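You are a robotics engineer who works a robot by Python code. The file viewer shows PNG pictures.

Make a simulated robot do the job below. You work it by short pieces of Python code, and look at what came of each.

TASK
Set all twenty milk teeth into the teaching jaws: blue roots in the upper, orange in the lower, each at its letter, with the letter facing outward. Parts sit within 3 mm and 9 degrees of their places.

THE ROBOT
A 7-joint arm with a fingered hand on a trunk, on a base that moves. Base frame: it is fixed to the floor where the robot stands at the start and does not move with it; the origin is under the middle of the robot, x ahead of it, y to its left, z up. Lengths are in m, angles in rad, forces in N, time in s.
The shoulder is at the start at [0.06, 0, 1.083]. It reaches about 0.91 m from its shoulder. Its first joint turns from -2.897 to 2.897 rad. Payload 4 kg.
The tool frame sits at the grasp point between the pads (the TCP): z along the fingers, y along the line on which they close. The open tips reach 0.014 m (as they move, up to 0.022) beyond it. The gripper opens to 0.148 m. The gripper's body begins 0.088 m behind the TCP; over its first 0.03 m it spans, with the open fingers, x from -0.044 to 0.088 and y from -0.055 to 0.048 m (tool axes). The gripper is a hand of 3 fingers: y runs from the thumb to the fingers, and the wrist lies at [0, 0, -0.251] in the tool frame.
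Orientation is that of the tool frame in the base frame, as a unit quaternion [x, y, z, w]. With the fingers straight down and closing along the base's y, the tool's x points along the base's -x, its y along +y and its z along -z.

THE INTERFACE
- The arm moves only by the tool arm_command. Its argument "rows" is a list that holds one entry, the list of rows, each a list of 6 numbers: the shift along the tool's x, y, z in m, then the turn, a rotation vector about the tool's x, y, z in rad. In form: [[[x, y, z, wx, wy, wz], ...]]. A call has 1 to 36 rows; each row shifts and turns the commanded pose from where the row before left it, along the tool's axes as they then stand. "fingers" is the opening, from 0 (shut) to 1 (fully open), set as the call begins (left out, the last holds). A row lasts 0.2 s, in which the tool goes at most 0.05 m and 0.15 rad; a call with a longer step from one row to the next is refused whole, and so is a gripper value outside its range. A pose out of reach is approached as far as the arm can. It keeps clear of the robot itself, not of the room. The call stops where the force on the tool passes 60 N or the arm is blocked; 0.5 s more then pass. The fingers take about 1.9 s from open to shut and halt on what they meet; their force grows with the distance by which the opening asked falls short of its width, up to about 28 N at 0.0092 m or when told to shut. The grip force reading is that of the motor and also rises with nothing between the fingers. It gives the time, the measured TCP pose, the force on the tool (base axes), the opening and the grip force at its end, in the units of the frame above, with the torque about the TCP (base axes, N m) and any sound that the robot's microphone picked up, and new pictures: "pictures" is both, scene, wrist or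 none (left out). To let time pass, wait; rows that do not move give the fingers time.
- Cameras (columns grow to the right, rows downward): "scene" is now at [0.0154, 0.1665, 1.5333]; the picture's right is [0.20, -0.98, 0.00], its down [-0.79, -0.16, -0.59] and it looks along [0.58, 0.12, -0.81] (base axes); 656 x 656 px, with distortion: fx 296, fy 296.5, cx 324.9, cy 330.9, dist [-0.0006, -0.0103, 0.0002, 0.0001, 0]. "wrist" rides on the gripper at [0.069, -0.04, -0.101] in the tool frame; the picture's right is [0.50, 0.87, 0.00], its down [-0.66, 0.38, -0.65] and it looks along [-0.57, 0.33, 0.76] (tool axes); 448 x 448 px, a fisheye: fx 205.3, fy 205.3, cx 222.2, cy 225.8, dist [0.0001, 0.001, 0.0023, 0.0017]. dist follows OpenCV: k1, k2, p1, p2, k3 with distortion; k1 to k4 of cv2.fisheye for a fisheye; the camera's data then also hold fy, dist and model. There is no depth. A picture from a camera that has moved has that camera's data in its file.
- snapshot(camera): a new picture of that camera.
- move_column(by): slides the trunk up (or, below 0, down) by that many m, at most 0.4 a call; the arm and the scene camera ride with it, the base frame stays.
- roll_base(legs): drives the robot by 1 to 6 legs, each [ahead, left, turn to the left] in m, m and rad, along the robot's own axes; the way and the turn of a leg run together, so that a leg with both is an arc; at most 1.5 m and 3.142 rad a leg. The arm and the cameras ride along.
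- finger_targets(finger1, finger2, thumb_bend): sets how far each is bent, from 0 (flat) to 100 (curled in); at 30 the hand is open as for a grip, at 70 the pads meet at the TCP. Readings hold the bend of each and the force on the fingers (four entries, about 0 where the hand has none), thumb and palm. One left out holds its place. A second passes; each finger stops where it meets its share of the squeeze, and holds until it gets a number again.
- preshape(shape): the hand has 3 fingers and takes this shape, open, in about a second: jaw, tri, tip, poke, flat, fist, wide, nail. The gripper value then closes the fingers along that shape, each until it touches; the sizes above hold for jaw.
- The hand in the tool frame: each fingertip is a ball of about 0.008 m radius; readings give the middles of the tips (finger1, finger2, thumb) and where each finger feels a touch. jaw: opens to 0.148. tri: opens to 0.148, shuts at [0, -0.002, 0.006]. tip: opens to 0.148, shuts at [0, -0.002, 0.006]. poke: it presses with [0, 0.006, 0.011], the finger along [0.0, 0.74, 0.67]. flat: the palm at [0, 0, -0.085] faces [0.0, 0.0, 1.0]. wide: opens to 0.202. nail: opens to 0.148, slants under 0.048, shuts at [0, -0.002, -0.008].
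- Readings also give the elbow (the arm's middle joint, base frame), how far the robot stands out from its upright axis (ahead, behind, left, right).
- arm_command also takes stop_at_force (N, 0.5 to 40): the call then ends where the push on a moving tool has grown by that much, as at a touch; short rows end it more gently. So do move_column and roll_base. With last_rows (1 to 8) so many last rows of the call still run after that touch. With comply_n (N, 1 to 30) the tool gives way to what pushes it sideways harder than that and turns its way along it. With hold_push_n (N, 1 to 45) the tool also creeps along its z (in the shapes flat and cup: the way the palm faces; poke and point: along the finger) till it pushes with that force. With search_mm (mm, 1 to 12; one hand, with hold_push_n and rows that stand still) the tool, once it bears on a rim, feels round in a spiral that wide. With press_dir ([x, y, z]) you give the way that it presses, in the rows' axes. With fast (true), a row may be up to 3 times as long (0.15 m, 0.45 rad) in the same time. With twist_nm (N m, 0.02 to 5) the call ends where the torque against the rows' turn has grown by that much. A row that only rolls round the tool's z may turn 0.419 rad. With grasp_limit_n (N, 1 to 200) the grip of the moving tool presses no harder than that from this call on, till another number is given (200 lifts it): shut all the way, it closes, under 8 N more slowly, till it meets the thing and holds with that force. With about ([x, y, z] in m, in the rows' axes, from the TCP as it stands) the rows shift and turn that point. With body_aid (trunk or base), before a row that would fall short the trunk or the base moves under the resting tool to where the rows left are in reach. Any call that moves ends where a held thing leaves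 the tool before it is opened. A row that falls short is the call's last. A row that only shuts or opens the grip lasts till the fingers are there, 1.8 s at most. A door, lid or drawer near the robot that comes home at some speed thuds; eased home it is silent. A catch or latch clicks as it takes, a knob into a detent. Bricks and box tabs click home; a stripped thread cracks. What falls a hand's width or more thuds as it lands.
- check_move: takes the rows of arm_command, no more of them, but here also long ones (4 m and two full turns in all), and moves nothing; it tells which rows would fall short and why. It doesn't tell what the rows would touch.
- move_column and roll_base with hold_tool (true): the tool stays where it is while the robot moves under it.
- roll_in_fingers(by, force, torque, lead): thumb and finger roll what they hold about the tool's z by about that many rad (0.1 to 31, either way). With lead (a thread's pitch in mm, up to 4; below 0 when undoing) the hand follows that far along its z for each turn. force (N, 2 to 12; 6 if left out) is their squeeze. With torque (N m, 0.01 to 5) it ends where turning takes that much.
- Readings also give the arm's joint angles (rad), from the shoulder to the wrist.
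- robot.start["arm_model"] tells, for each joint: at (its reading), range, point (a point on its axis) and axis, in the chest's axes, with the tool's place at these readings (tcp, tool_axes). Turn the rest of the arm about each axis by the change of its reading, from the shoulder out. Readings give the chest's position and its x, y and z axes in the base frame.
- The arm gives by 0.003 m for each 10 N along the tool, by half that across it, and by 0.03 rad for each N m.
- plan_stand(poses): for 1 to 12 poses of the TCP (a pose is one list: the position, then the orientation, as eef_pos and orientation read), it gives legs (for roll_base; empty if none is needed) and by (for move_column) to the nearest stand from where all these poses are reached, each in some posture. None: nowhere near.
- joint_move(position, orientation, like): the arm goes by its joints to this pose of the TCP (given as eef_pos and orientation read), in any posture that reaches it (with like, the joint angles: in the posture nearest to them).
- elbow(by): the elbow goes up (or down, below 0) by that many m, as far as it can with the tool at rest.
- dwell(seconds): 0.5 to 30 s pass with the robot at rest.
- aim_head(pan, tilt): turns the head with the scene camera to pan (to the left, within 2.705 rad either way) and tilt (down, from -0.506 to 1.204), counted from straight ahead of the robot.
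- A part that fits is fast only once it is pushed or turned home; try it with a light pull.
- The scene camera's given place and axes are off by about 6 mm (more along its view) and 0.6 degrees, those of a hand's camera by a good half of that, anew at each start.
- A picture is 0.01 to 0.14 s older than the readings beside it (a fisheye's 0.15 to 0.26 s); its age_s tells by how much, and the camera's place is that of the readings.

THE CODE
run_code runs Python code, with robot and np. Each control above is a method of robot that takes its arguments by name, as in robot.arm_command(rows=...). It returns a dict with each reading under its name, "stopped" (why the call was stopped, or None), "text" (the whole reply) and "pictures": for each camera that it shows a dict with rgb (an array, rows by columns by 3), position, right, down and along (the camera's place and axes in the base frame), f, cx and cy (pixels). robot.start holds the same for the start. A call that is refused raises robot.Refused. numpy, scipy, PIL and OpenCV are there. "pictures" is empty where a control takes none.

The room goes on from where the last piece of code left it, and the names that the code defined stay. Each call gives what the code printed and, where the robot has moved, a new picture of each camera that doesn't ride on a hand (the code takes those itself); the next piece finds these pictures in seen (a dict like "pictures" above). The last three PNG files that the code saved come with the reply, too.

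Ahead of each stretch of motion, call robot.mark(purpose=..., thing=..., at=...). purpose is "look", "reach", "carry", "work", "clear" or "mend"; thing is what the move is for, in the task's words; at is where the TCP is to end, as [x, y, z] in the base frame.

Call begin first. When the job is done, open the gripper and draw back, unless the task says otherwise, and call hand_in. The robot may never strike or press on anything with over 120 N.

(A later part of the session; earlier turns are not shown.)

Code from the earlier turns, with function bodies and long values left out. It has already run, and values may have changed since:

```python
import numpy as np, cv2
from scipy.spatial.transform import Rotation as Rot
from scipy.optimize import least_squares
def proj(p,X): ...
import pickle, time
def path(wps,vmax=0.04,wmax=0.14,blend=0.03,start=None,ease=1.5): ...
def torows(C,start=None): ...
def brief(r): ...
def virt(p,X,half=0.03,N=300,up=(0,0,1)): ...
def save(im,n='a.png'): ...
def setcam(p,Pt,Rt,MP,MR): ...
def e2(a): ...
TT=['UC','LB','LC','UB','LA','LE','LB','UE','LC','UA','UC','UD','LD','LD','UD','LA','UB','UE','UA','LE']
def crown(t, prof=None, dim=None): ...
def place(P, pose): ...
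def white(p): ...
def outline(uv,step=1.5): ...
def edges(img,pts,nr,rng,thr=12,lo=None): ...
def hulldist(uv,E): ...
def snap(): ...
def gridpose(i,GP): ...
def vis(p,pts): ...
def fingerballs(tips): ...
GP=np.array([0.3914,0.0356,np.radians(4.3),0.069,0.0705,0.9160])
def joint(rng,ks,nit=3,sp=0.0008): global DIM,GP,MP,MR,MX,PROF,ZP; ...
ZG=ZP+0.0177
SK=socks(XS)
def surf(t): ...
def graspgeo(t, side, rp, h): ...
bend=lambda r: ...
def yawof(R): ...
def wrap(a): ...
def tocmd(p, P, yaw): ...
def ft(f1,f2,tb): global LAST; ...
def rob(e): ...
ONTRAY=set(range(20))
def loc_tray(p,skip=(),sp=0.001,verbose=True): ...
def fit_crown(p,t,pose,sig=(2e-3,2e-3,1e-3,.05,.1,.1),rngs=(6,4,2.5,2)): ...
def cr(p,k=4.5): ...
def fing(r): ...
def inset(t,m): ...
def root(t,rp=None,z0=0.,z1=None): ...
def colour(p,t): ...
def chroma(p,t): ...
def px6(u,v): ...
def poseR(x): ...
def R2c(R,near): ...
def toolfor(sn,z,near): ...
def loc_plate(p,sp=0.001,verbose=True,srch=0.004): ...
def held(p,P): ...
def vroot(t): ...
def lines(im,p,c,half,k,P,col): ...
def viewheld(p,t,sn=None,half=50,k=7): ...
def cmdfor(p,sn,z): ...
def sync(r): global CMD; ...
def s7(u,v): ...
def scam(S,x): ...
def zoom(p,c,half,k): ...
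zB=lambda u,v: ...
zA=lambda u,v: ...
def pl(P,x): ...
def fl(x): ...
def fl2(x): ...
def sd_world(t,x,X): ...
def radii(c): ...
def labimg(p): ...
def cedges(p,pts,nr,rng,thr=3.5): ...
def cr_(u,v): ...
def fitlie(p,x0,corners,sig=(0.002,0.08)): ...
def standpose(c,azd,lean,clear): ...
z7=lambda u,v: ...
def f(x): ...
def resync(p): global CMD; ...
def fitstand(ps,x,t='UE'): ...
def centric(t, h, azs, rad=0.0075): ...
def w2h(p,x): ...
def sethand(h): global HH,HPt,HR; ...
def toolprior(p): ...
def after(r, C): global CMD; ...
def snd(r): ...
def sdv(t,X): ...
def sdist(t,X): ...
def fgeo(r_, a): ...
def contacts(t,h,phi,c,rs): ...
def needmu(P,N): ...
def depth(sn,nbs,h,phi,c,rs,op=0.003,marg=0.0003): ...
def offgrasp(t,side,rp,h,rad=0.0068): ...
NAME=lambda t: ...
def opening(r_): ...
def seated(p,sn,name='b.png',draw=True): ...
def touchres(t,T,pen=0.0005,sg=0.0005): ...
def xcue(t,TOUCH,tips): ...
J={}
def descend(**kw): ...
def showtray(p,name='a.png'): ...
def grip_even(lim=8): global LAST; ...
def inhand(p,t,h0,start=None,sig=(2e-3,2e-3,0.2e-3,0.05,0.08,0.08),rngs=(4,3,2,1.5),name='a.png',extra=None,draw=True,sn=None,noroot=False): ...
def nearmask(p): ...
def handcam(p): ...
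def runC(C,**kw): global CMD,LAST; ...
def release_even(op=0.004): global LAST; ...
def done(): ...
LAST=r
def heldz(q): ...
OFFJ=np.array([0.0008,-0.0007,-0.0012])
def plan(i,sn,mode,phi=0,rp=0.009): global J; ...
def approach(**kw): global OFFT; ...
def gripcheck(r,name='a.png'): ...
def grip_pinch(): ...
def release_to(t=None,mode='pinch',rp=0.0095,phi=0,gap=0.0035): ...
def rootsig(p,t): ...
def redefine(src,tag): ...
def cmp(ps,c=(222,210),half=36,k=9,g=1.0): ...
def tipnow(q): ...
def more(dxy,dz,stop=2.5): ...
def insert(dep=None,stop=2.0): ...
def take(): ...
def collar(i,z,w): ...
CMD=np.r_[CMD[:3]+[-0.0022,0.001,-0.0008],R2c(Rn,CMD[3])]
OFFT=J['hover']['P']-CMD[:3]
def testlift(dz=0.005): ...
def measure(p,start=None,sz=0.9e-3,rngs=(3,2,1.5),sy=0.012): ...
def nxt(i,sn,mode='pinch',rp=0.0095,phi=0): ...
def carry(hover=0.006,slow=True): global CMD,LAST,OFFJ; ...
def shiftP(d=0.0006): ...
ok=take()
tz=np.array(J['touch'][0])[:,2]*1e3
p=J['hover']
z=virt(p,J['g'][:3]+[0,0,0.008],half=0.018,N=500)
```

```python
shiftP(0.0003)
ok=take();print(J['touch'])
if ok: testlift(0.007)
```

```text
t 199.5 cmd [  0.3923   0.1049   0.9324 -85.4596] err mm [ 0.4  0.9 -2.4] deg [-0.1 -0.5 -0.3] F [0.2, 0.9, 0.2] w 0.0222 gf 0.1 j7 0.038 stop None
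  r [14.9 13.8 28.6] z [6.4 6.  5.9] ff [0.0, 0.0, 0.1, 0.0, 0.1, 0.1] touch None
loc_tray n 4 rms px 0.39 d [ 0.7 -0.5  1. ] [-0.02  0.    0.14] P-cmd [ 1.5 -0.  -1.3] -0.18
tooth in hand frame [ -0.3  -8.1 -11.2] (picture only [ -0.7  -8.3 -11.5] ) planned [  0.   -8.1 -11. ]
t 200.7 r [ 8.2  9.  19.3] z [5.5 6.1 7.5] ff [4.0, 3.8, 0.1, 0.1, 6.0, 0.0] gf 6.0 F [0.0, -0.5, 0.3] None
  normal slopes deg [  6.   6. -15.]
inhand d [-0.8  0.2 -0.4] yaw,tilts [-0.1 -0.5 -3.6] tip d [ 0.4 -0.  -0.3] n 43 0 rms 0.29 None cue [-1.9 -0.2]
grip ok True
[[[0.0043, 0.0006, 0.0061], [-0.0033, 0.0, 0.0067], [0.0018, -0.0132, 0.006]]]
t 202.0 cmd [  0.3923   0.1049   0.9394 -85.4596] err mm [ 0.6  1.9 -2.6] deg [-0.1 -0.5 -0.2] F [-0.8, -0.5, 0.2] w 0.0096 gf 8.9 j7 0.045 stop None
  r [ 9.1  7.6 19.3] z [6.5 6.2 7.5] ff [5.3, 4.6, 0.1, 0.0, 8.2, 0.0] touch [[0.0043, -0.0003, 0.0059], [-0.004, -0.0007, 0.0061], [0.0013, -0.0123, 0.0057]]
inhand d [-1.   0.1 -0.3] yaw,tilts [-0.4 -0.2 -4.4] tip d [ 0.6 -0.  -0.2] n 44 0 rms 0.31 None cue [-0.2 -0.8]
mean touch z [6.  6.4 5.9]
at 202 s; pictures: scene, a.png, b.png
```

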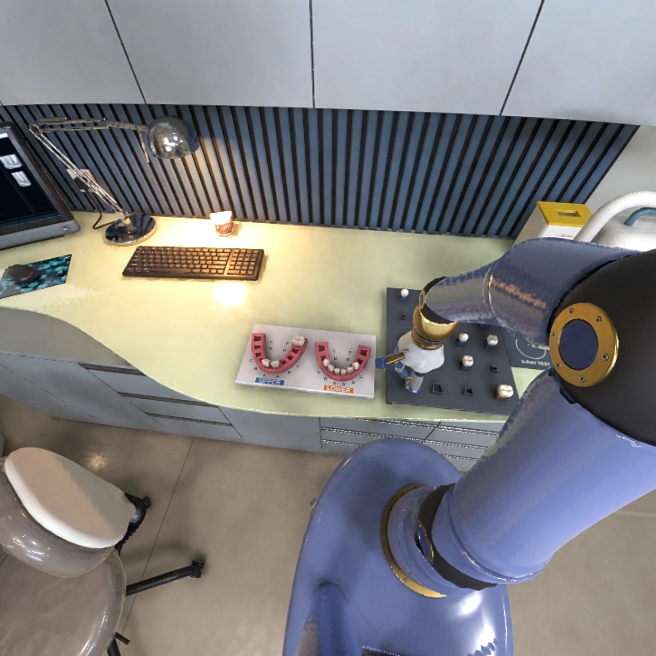

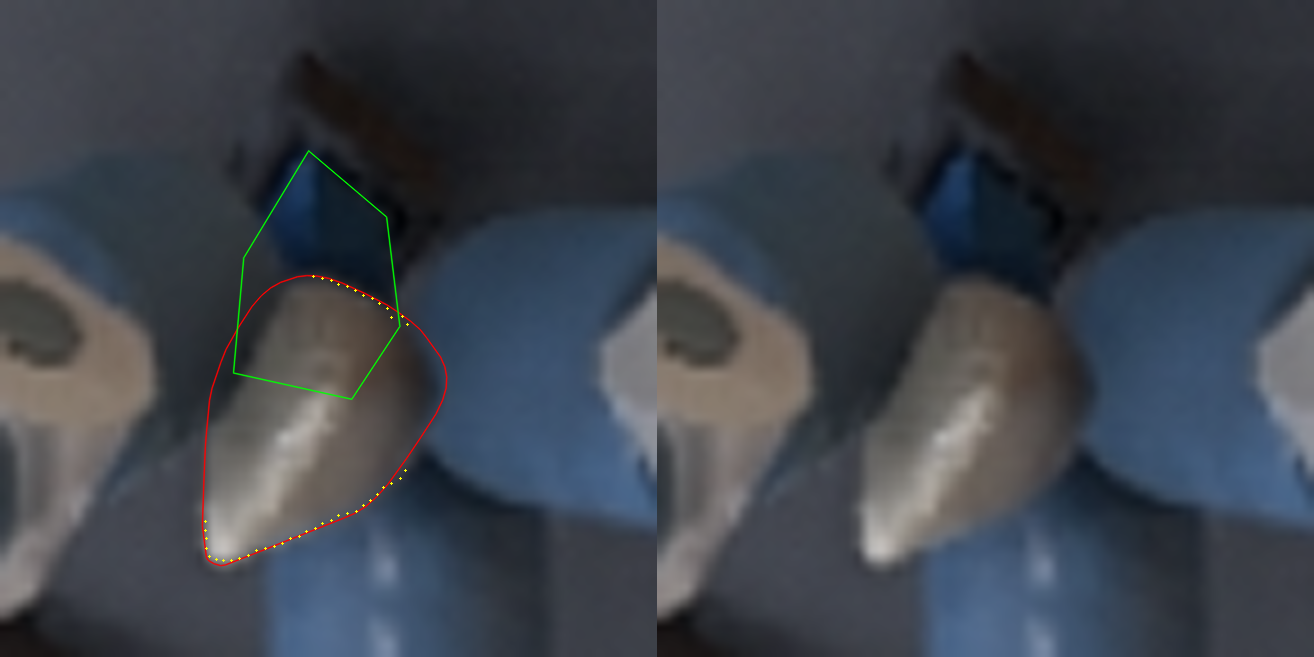

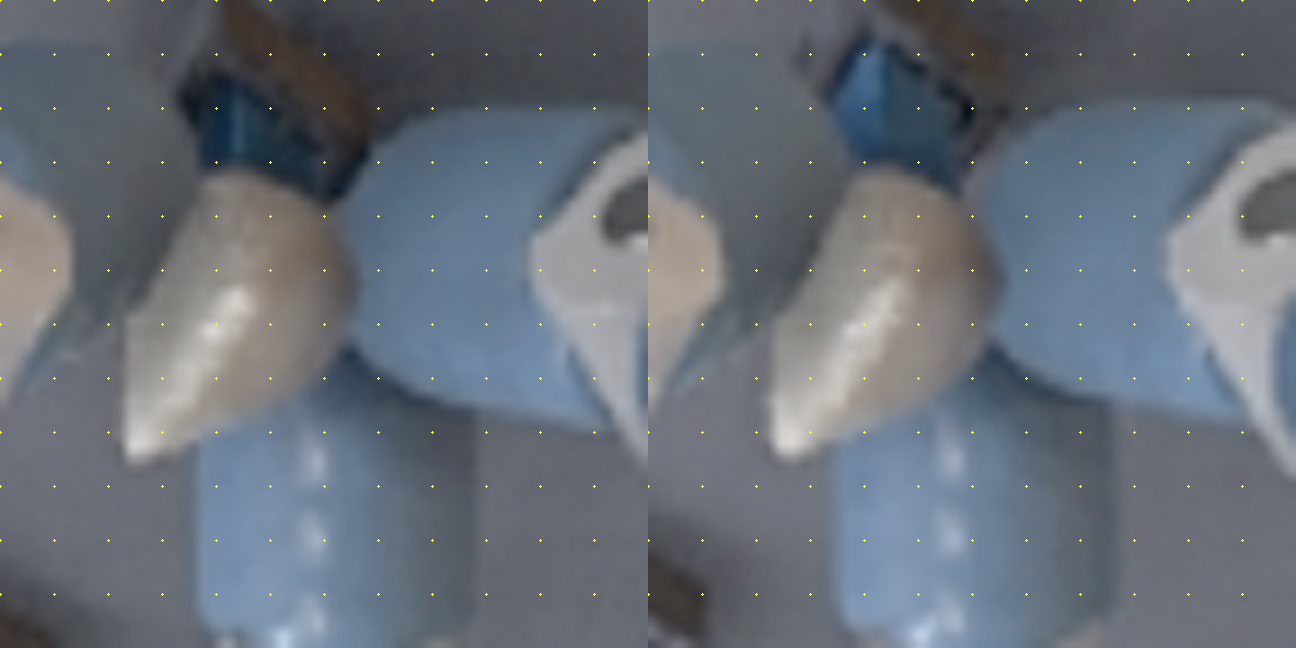

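```python
time.sleep(1.5);q=snap();cmp([J['lift'],q])
a=cv2.cvtColor(J['lift']['rgb'],cv2.COLOR_RGB2GRAY).astype(np.float32);b=cv2.cvtColor(q['rgb'],cv2.COLOR_RGB2GRAY).astype(np.float32)
def shift(a,b,x0,x1,y0,y1):
    A=cv2.GaussianBlur(a,(0,0),0.8);B=cv2.GaussianBlur(b,(0,0),0.8);gy,gx=np.gradient((A+B)/2);s=np.s_[y0:y1,x0:x1]
    return np.linalg.lstsq(np.c_[gx[s].ravel(),gy[s].ravel(),A[s].ravel(),np.ones(A[s].size)],(A-B)[s].ravel(),rcond=None)[0][:2].round(2)
print('crown tip',shift(a,b,196,214,212,230),'base',shift(a,b,206,224,188,200))
```

```text
crown tip [-0.01  0.02] base [-0.01  0.01]
at 202 s; pictures: b.png
```

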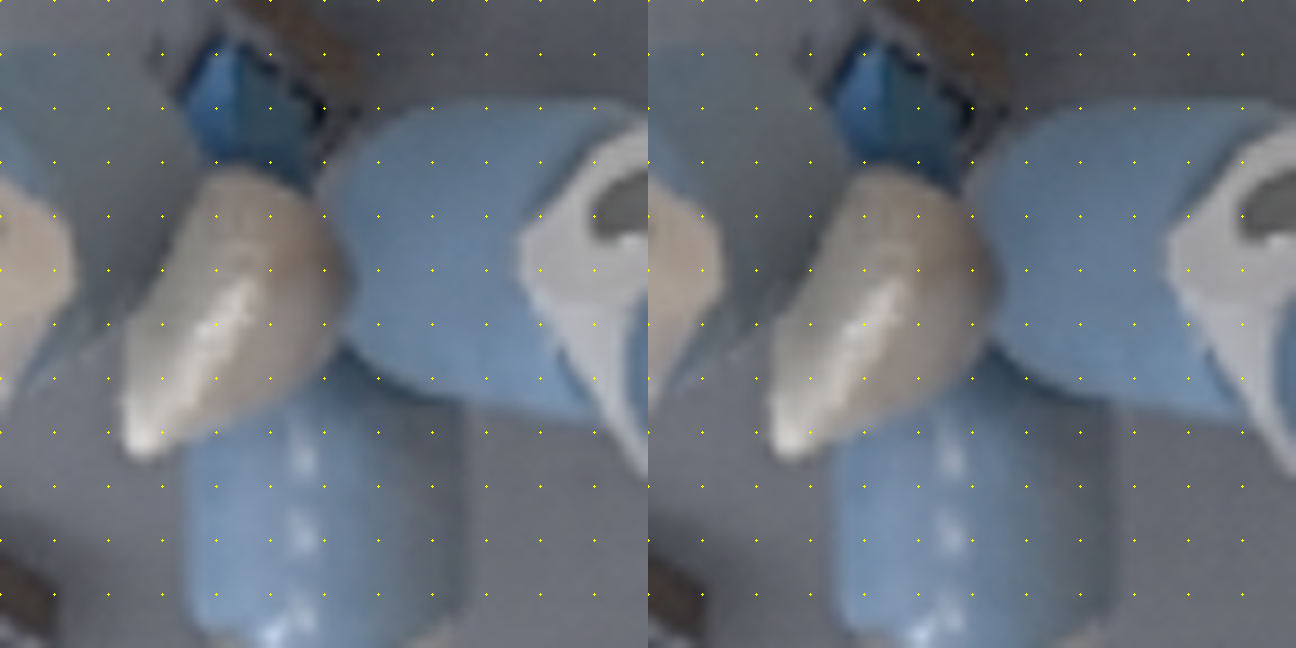

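```python
J['hp'][5]=HH[5]*0.7+J['hp'][5]*0.3
p=carry(0.006)
if p is not None: measure(p,sy=0.03);cmp([J['lift'],p])
```

```text
t 205.7 cmd [   0.3841    0.4468    0.9474 -128.3688] err mm [ 2.3  1.7 -2.1] deg [ 0.  -0.2 -0.1] F [-0.4, -0.1, 0.3] w 0.0094 gf 8.9 j7 1.613 stop None
  r [ 9.8  7.6 19.3] z [6.9 6.2 7.5] ff [4.9, 4.4, 0.0, 0.0, 8.0, 0.1] touch [[0.0049, -0.0009, 0.0067], [-0.0039, -0.0004, 0.0049], [0.0004, -0.0127, 0.0063]]
loc_plate n 4 rms px 0.06 d [-1.6 -0.5 -0.7] [-0.    0.03  0.06] P-cmd [ 1.8  1.2 -3.4] [-0.01 -0.4  -0.24]
inhand d [-0.9 -0.  -0.2] yaw,tilts [-1.4 -1.8 -0.2] tip d [-0.8 -0.6 -0.2] n 44 36 rms 0.34 0.31 cue [-0. -1.]
tip [-0.5  0.8  5. ] crown [-0.5  0.1 25.5]
inhand d [-0.9 -0.  -0.2] yaw,tilts [-1.6 -1.7 -0.4] tip d [-0.8 -0.6 -0.2] n 45 35 rms 0.38 0.29 cue [-0.1 -1. ]
tip [-0.5  0.7  5.1] crown [-0.4  0.1 25.6]
at 206 s; pictures: scene, a.png, b.png
```

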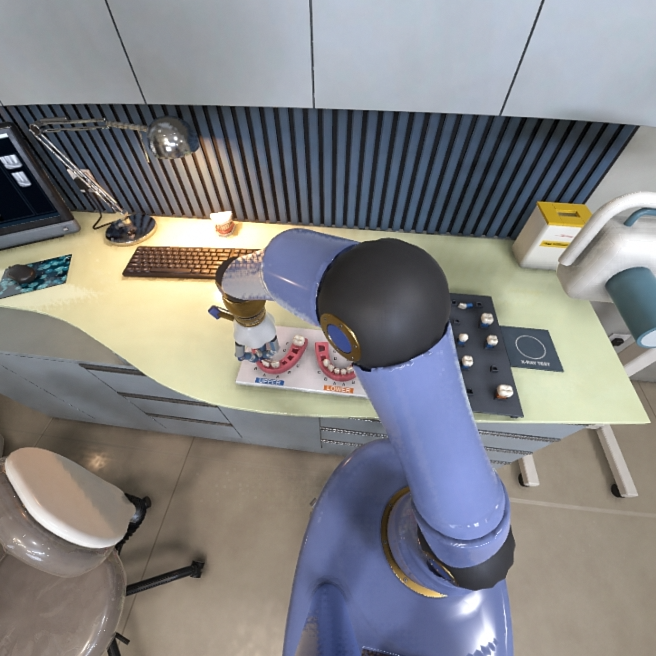

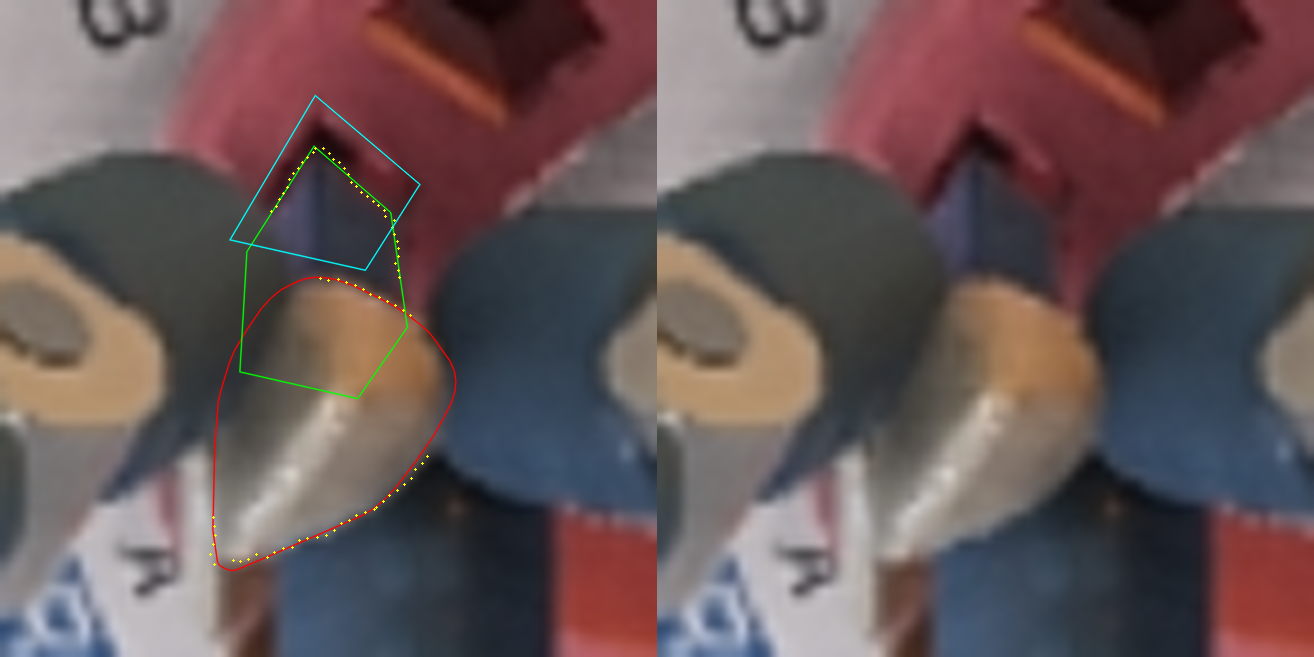

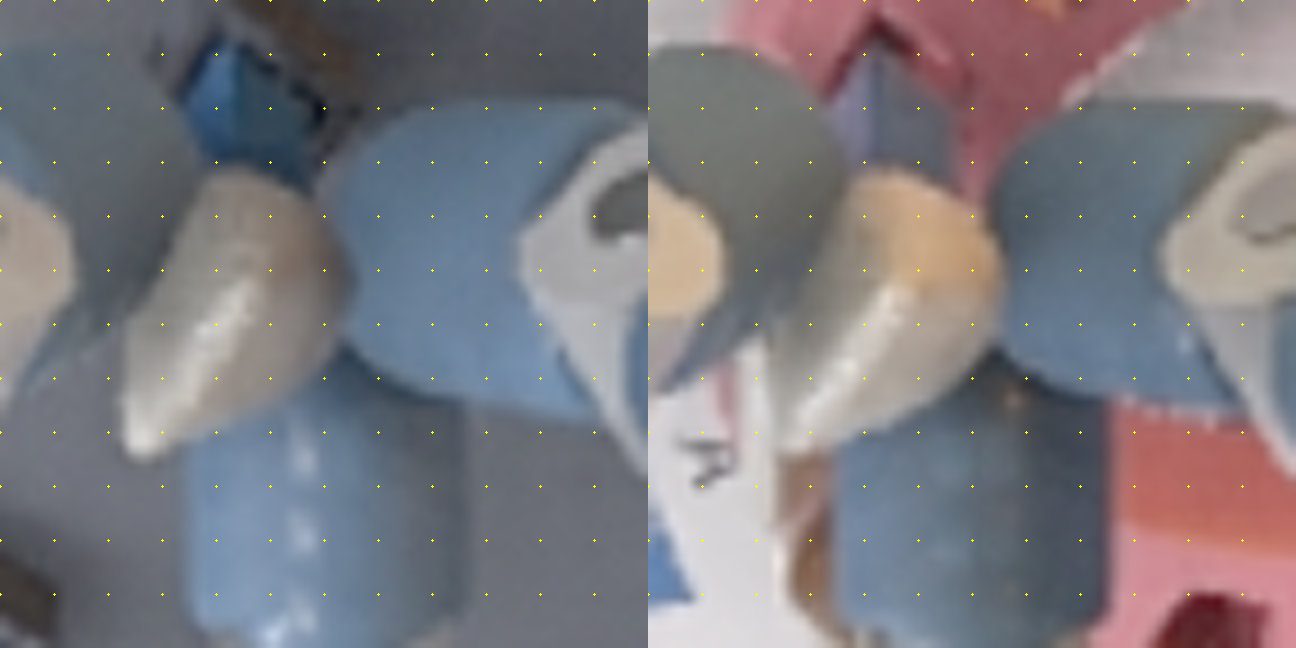

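```python
r=insert(dep=0.007,stop=2.5)
```

```text
t 207.6 cmd [   0.3838    0.4462    0.9355 -126.9734] err mm [ 3.6  0.2 -3.6] deg [-0.  -0.4 -0.3] F [0.0, 0.6, 1.6] w 0.0094 gf 9.6 j7 1.613 stop None
  r [ 9.8  7.6 19.3] z [6.9 6.2 7.5] ff [5.3, 4.5, 0.0, 0.0, 8.3, 0.0] touch [[0.0055, 0.0007, 0.0058], [-0.0033, -0.0011, 0.0065], [0.0013, -0.0129, 0.0051]]
loc_plate n 4 rms px 0.04 d [-0.5 -0.8  0.7] [-0.01  0.    0.03] P-cmd [ 2.4  0.4 -2.7] [ 0.06 -0.4  -0.25]
tip now [-0.1 -1.6 -6.3]
held vs estimate mm [ 0.1 -0.1  2.1] [-0.   0.   0.4]
at 208 s; pictures: scene, a.png
```

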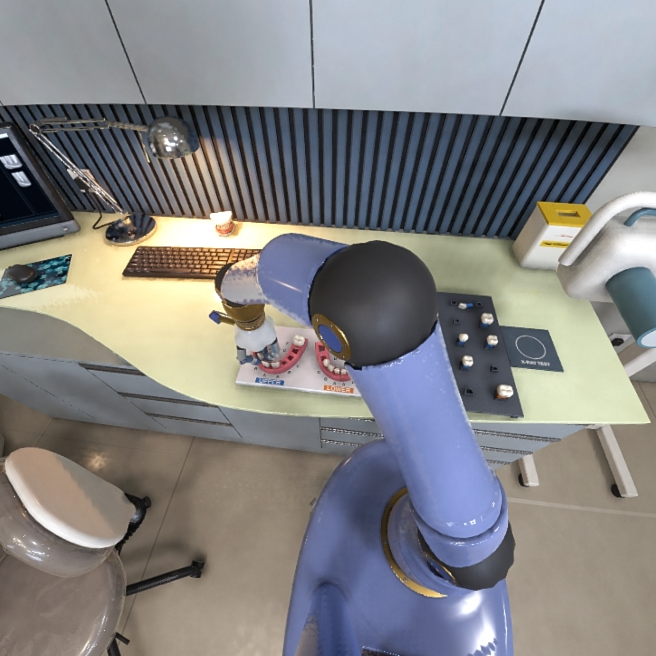

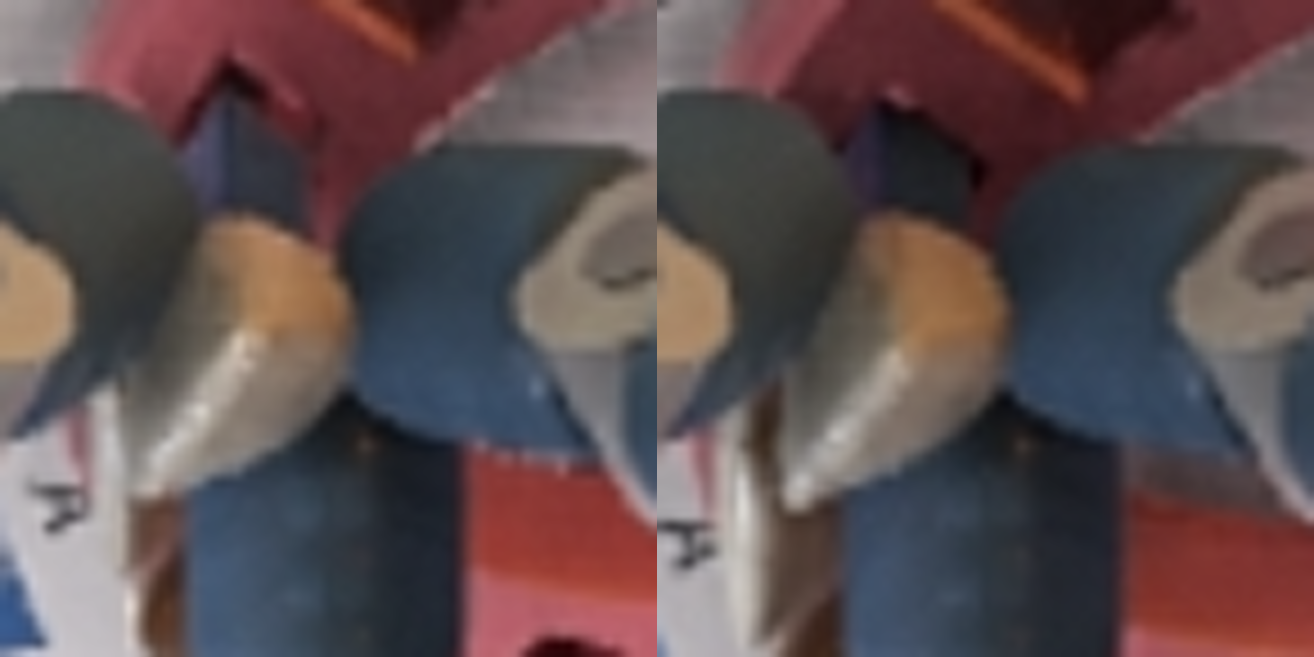

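```python
r=more((0.0001,0.0007),0.0018,stop=3);heldz(J['in'])
```

```text
t 208.6 cmd [   0.3839    0.4469    0.9335 -126.9734] err mm [ 3.6  1.8 -2. ] deg [-0.  -0.4 -0.3] F [0.4, 0.2, 1.6] w 0.0094 gf 9.9 j7 1.613 stop None
  r [ 9.8  7.6 19.3] z [6.9 6.2 7.5] ff [5.1, 5.9, 0.1, 0.0, 8.4, 0.0] touch [[0.0052, -0.0005, 0.0064], [-0.005, -0.0014, 0.0066], [0.0015, -0.013, 0.0062]]
loc_plate n 4 rms px 0.02 d [-0.5 -1.   0.5] [-0.01  0.    0.03] P-cmd [ 2.7  0.2 -2.3] [-0.03 -0.32 -0.25]
tip now [ 0.3 -1.1 -7.9]
held vs estimate mm [ 0.3 -0.1  1.2] [-0.  -0.1  0.8]
at 209 s; pictures: scene, a.png
```

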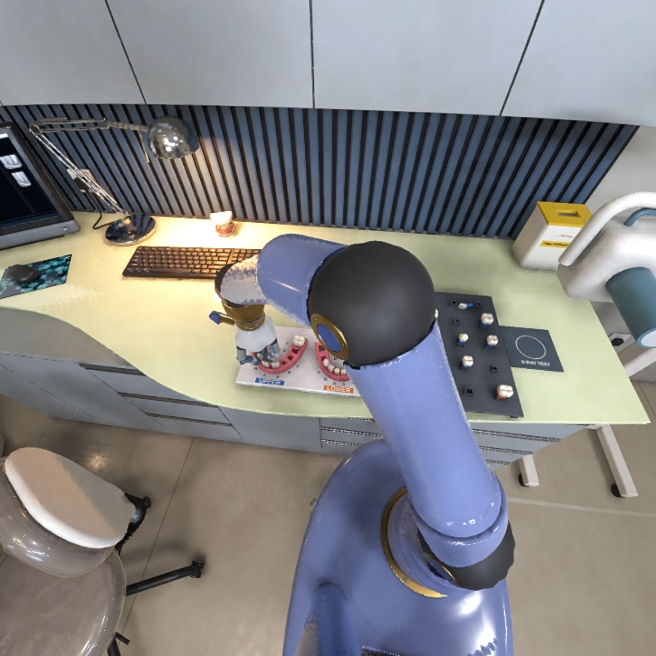

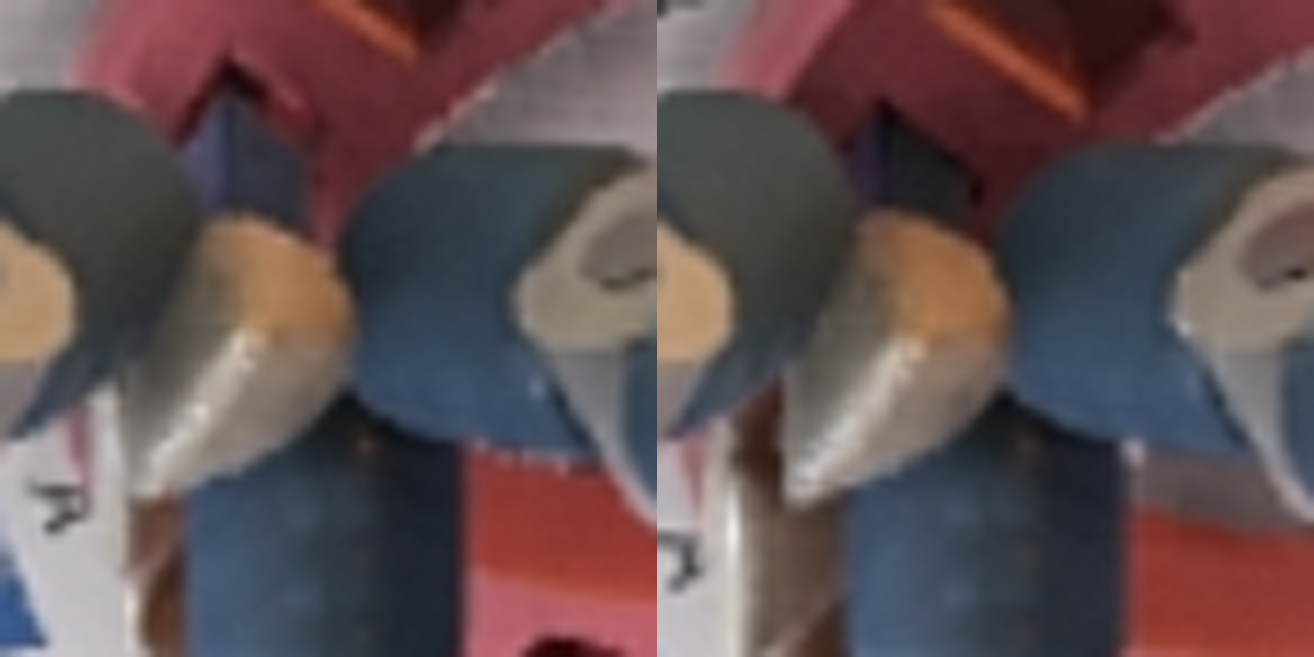

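```python
nxt(0,'UCl')
```

```text
next [31.2 13.  13. ] min [25.4 12.5 12.5]
t 209.9 r [11.9 15.2 32.8] z [7.3 6.3 7.8] ff [0.1, 1.2, 0.0, 0.0, 0.0, 0.0] gf 0.9 F [0.2, 0.2, 0.7] None
seat UBl d mm [0.3 0.  0. ] deg [-0.7 -0.4 -0.2] n 71
UCl from 0 pinch c [-10.6   0. ] rs [27.7  9.5  9.5] psi -85.8 neighbours ['UBl'] depth 16.5
t 213.1 cmd [  0.6661   0.1249   0.9649 -85.8236] err mm [ 1.2 -1.1  0.3] deg [-0.2 -0.3 -0.3] F [0.0, 0.4, 0.4] w 0.0255 gf 0.1 j7 0.049 stop None
loc_tray n 1 rms px 0.29 d [ 0.4 -0.1 -1.1] [-0.01 -0.01 -0.  ] P-cmd [ 1.7 -1.9 -1.4] -0.32
at 213 s; pictures: scene, c.png, b.png
```

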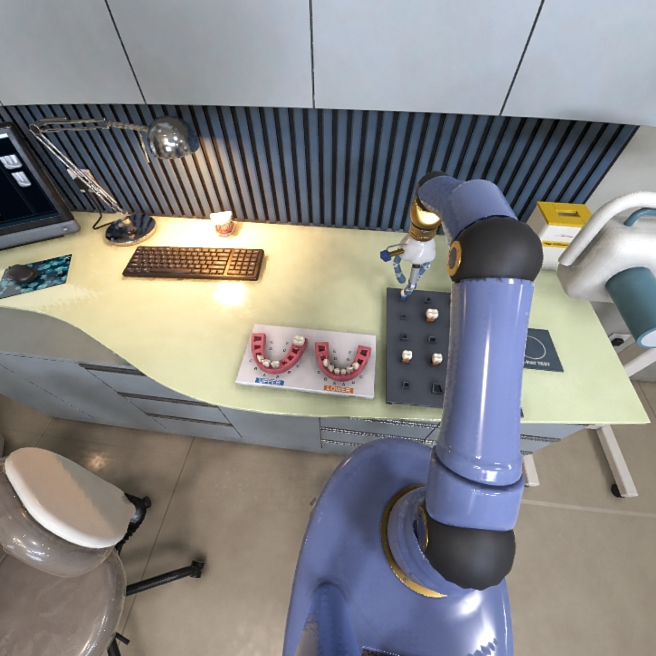

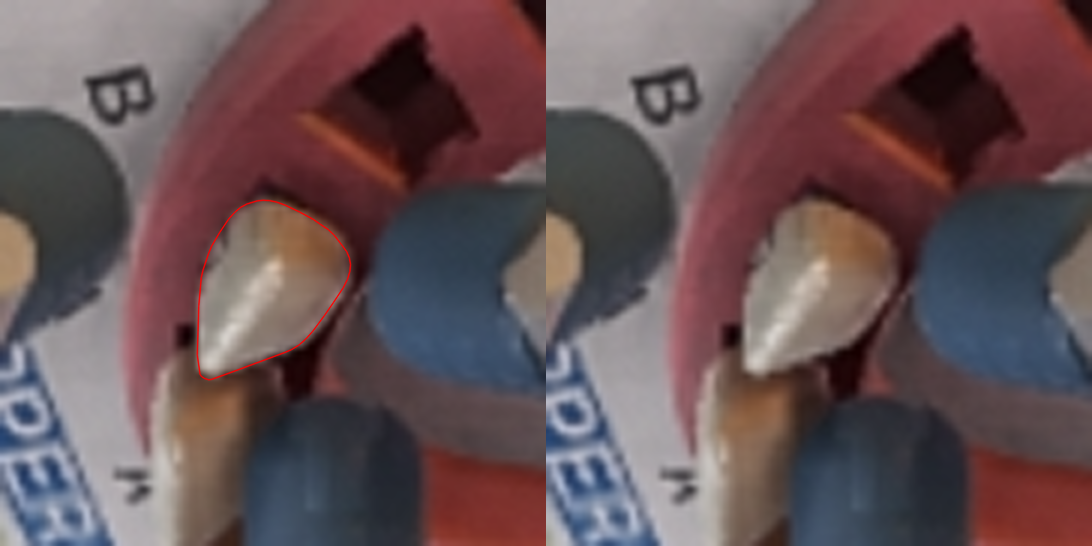

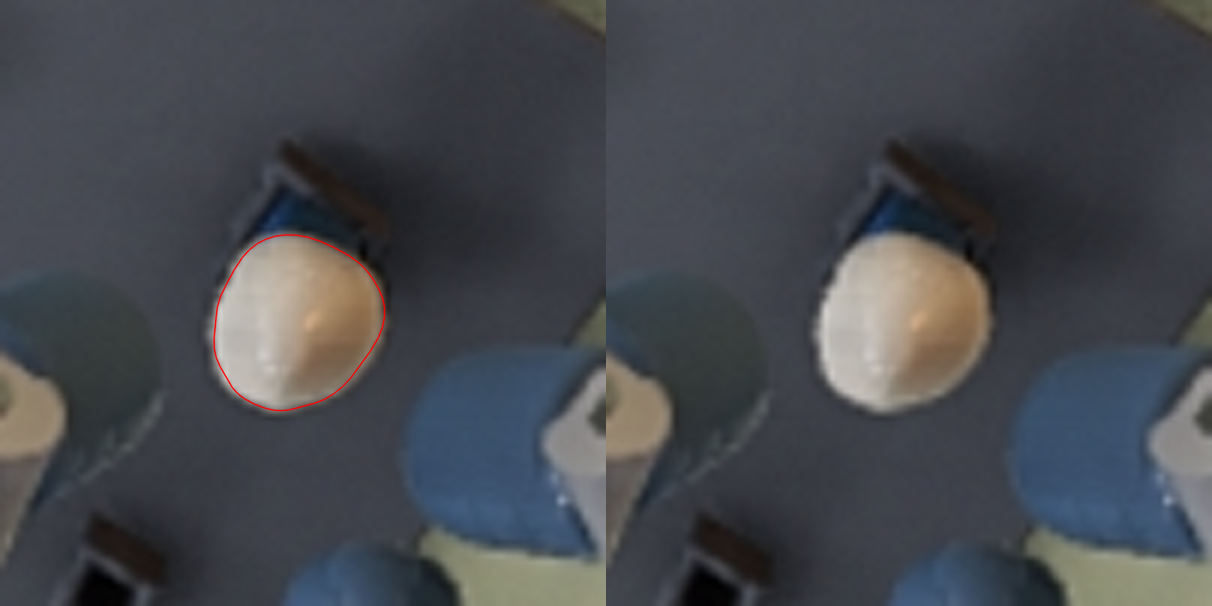

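```python
def loc_tray(p,skip=(),sp=0.001,verbose=True):
    if 'P0' not in p:
        Pt,Rt=toolprior(p);zt=p['cmd'][2]-0.0016+(np.hypot(p['cmd'][0]-0.1,p['cmd'][1]-0.06)-0.29)*0.0098
        Pt=Pt.copy();Pt[2]=0.5*(Pt[2]+0.0003+zt);p['P0']=(Pt,Rt)
    P0_,R0_=p['P0'];x=np.zeros(7)
    def setp(x): setcam(p,P0_+x[:3],Rot.from_rotvec(x[3:6]).as_matrix()@R0_,MP,MR)
    setp(x)
    ids=[i for i in ONTRAY if i not in skip and np.linalg.norm(gridpose(i,GP)[:3]-p['position'])<0.3 and np.linalg.norm(proj(p,gridpose(i,GP)[:3])[0]-224)<205]
    W_={i:place(crown(TT[i]),gridpose(i,GP)) for i in ids}
    for rg in (4,2.5,2):
        ED={}
        for i in ids:
            pts,nr=outline(proj(p,W_[i]),1.5);E_,ok=edges(white(p),pts,nr,rg,thr=12);E_=E_[ok&vis(p,pts)&vis(p,pts+2*nr)]
            if len(E_)>8: ED[i]=E_
        def f(x):
            setp(x);return np.concatenate([x/np.array([sp,sp,0.0005,2e-3,2e-3,4e-3,0.5e-3])]+[rob((hulldist(proj(p,W_[i]),E_)-x[6]*1e3)/0.8) for i,E_ in ED.items()])
        o=least_squares(f,x,x_scale=1e-3,max_nfev=10);x=o.x;setp(x)
    if verbose: print('loc_tray n',len(ED),'rms px',(o.fun[7:].std()*0.8).round(2),'d',(x[:3]*1e3).round(1),np.degrees(x[3:6]).round(2),'edge',round(x[6]*1e3,2),'P-cmd',((p['P']-p['cmd'][:3])*1e3).round(1),round(wrap(yawof(p['R'])-p['cmd'][3]),2))
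    return x
p=J['hover'];loc_tray(p,sp=0.0007);OFFT=p['P']-p['cmd'][:3]
shiftP(0.0004)
ok=take();print(J['touch'])
if ok: testlift(0.007)
```

```text
loc_tray n 2 rms px 0.29 d [ 0.   0.5 -0.7] [ 0.06 -0.05  0.12] edge 0.37 P-cmd [ 1.4 -1.3 -0.1] -0.2
t 214.3 cmd [  0.6653   0.1268   0.9325 -85.6252] err mm [ 1.4  0.5 -0.5] deg [-0.1 -0.6 -0.5] F [0.3, -0.6, 0.1] w 0.0255 gf 0.0 j7 0.054 stop None
  r [13.  12.7 32.5] z [5.4 4.9 6.1] ff [0.0, 0.1, 0.1, 0.0, 0.0, 0.0] touch None
loc_tray n 2 rms px 0.34 d [ 0.1 -0.3 -0.6] [ 0.08 -0.07 -0.02] edge 0.25 P-cmd [ 1.1 -0.7 -0.1] -0.49
tooth in hand frame [  0.4 -10.2 -12.8] (picture only [  0.7 -10.1 -12.8] ) planned [  0.  -10.6 -12.9]
t 215.6 r [ 8.5  9.6 25.5] z [6.6 7.1 7.7] ff [4.3, 4.9, 0.0, 0.0, 7.3, 0.0] gf 8.2 F [0.6, 0.1, 1.0] None
  normal slopes deg [  2.  -7. -12.]
inhand d [-0.3  0.  -0.1] yaw,tilts [ 0.3  0.3 -0.8] tip d [-0.1  0.1 -0.1] n 63 0 rms 0.39 None cue [-1.3 -1.1]
grip ok True
[[[0.0036, 0.0001, 0.0068], [-0.0053, 0.0004, 0.0064], [-0.0008, -0.0187, 0.0065]]]
t 216.9 cmd [  0.6653   0.1268   0.9395 -85.6252] err mm [ 1.6 -1.2 -0.6] deg [-0.  -0.7 -0.6] F [-0.1, -0.9, -0.2] w 0.0149 gf 8.1 j7 0.056 stop None
  r [ 7.6  9.6 25.5] z [5.5 7.1 7.7] ff [4.5, 4.6, 0.0, 0.0, 7.9, 0.0] touch [[0.0047, -0.0008, 0.0068], [-0.0044, 0.0003, 0.0072], [-0.0004, -0.0186, 0.0071]]
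inhand d [-0.3 -0.3 -0.3] yaw,tilts [ 0.4  1.5 -0.7] tip d [-0.   0.2 -0.3] n 60 0 rms 0.36 None cue [-2.3 -1.2]
mean touch z [6.8 6.8 6.8]
at 217 s; pictures: scene, a.png, b.png
```

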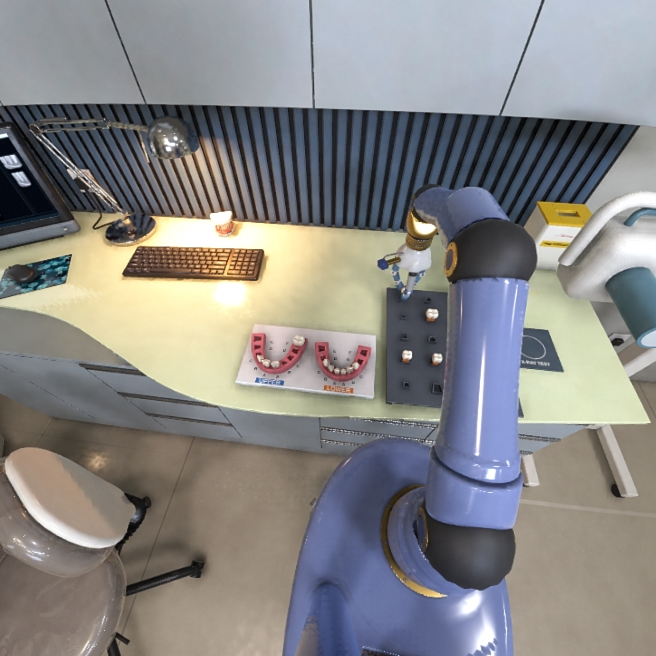

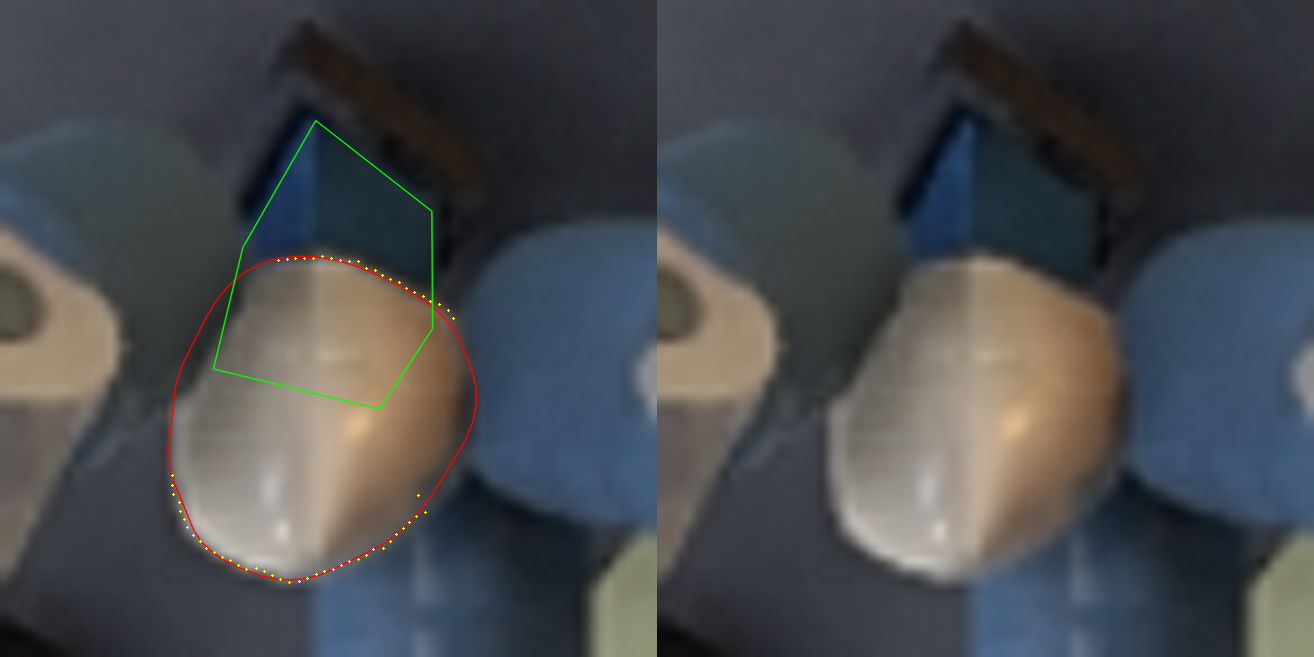

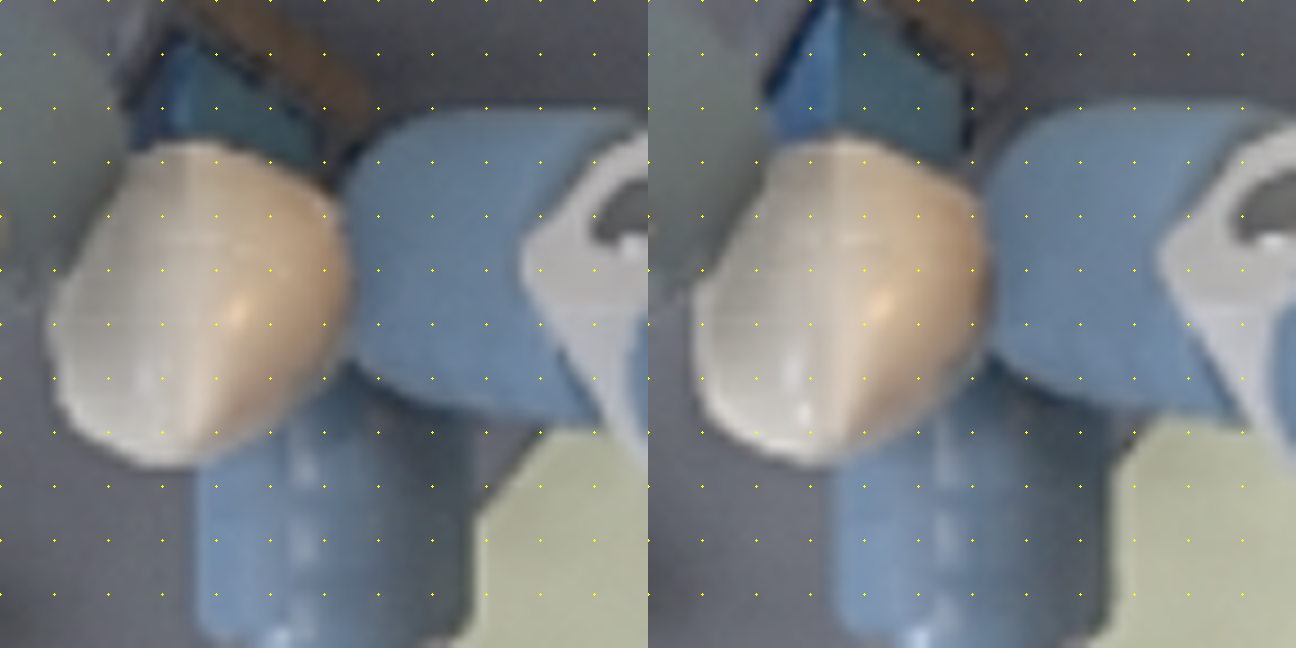

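```python
p=carry(0.006)
if p is not None: cmp([J['lift'],p],c=(216,206))
```

```text
t 221.0 cmd [   0.4007    0.4575    0.9471 -147.0753] err mm [ 3.   1.6 -3.2] deg [-0.3 -0.2 -0. ] F [-0.5, 0.2, -0.4] w 0.0148 gf 8.7 j7 1.862 stop None
  r [ 7.6  9.6 25.5] z [5.5 7.1 7.7] ff [4.3, 4.5, 0.0, 0.1, 7.8, 0.0] touch [[0.004, -0.0012, 0.0071], [-0.0057, -0.0013, 0.0065], [0.0008, -0.0194, 0.0066]]
loc_plate n 3 rms px 0.07 d [-1. -1. -0.] [-0.01  0.01 -0.07] P-cmd [ 2.   0.  -2.5] [-0.25 -0.19 -0.16]
inhand d [-0.6 -0.1 -0.4] yaw,tilts [ 0.4 -1.7  1. ] tip d [-1.  -0.7 -0.4] n 59 49 rms 0.35 0.24 cue [-2.5 -1.2]
tip [0.7 0.  4. ] crown [ 0.7 -1.2 24.5]
at 221 s; pictures: scene, a.png, b.png
```

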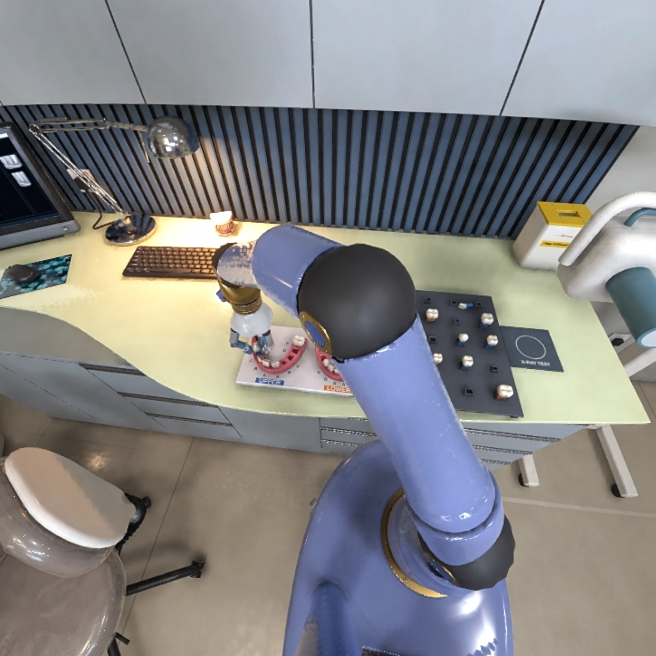

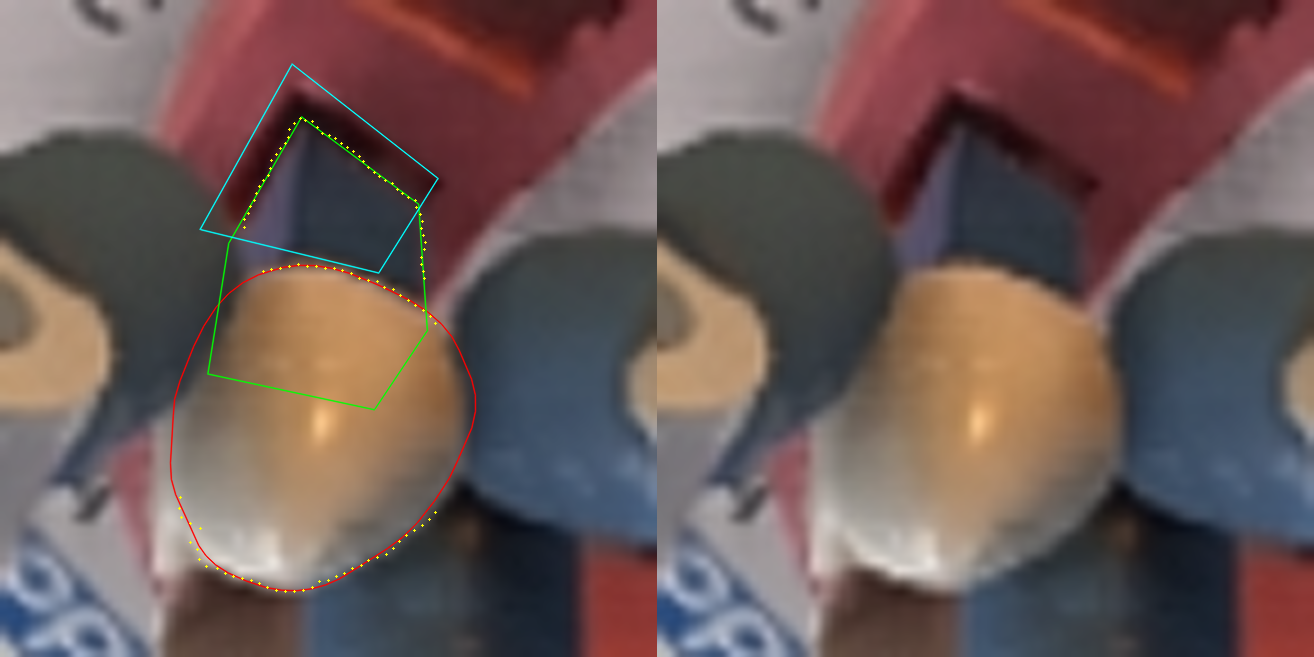

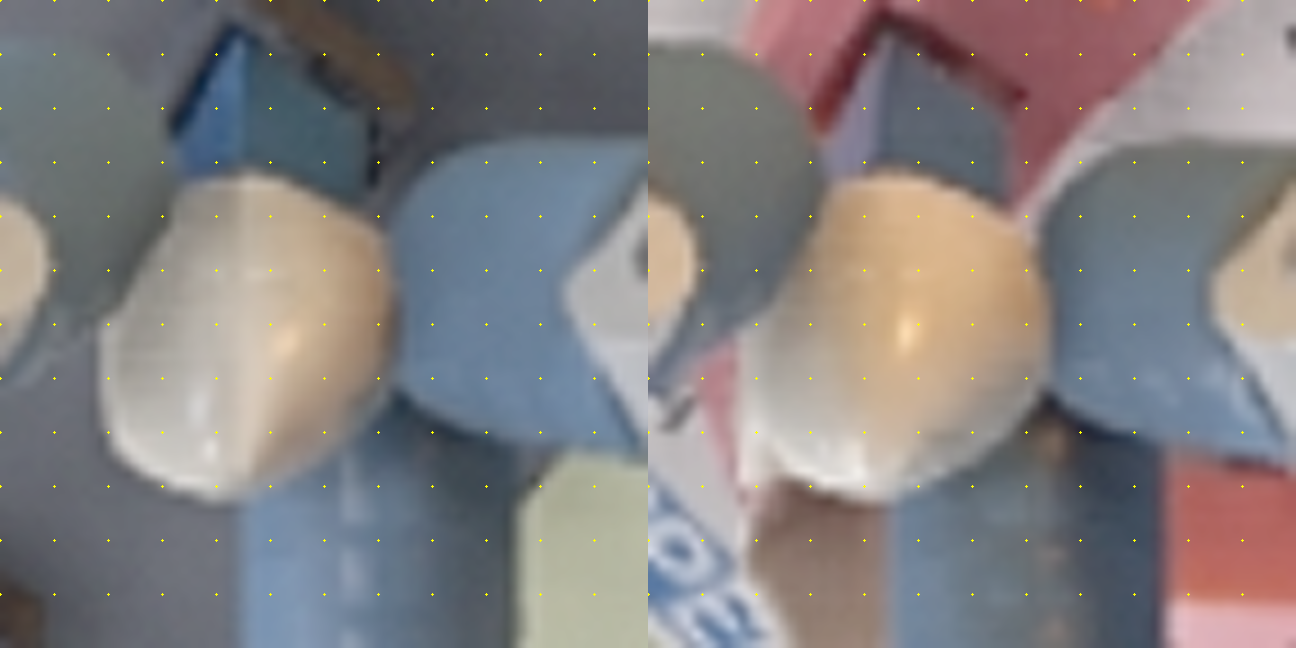

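```python
r=insert(dep=0.011,stop=2.5)
```

```text
t 222.8 cmd [   0.3991    0.4587    0.9427 -146.9424] err mm [ 4.   1.3 -2.5] deg [-0.  -0.7 -0.2] F [-0.9, -1.4, 0.6] w 0.0148 gf 8.8 j7 1.902 stop stopped in row 7: the force on the tool changed by as much as was asked; the commanded pose now lies on the row's line, as far along as the tool got
  r [ 7.6  9.6 25.5] z [5.5 7.1 7.7] ff [4.4, 4.5, 0.0, 0.0, 7.9, 0.0] touch [[0.0039, -0.0007, 0.0067], [-0.005, -0.0008, 0.0071], [0.0004, -0.0201, 0.0073]]
loc_plate n 4 rms px 0.07 d [-1.7 -0.9 -0.1] [-0.01  0.02 -0.08] P-cmd [ 2.2  0.1 -2.1] [ 0.12 -0.68 -0.22]
tip now [-0.4 -0.5 -0.5]
held vs estimate mm [-0.1 -0.   1. ] [-0.4 -0.1 -0.3]
at 223 s; pictures: scene, a.png
```

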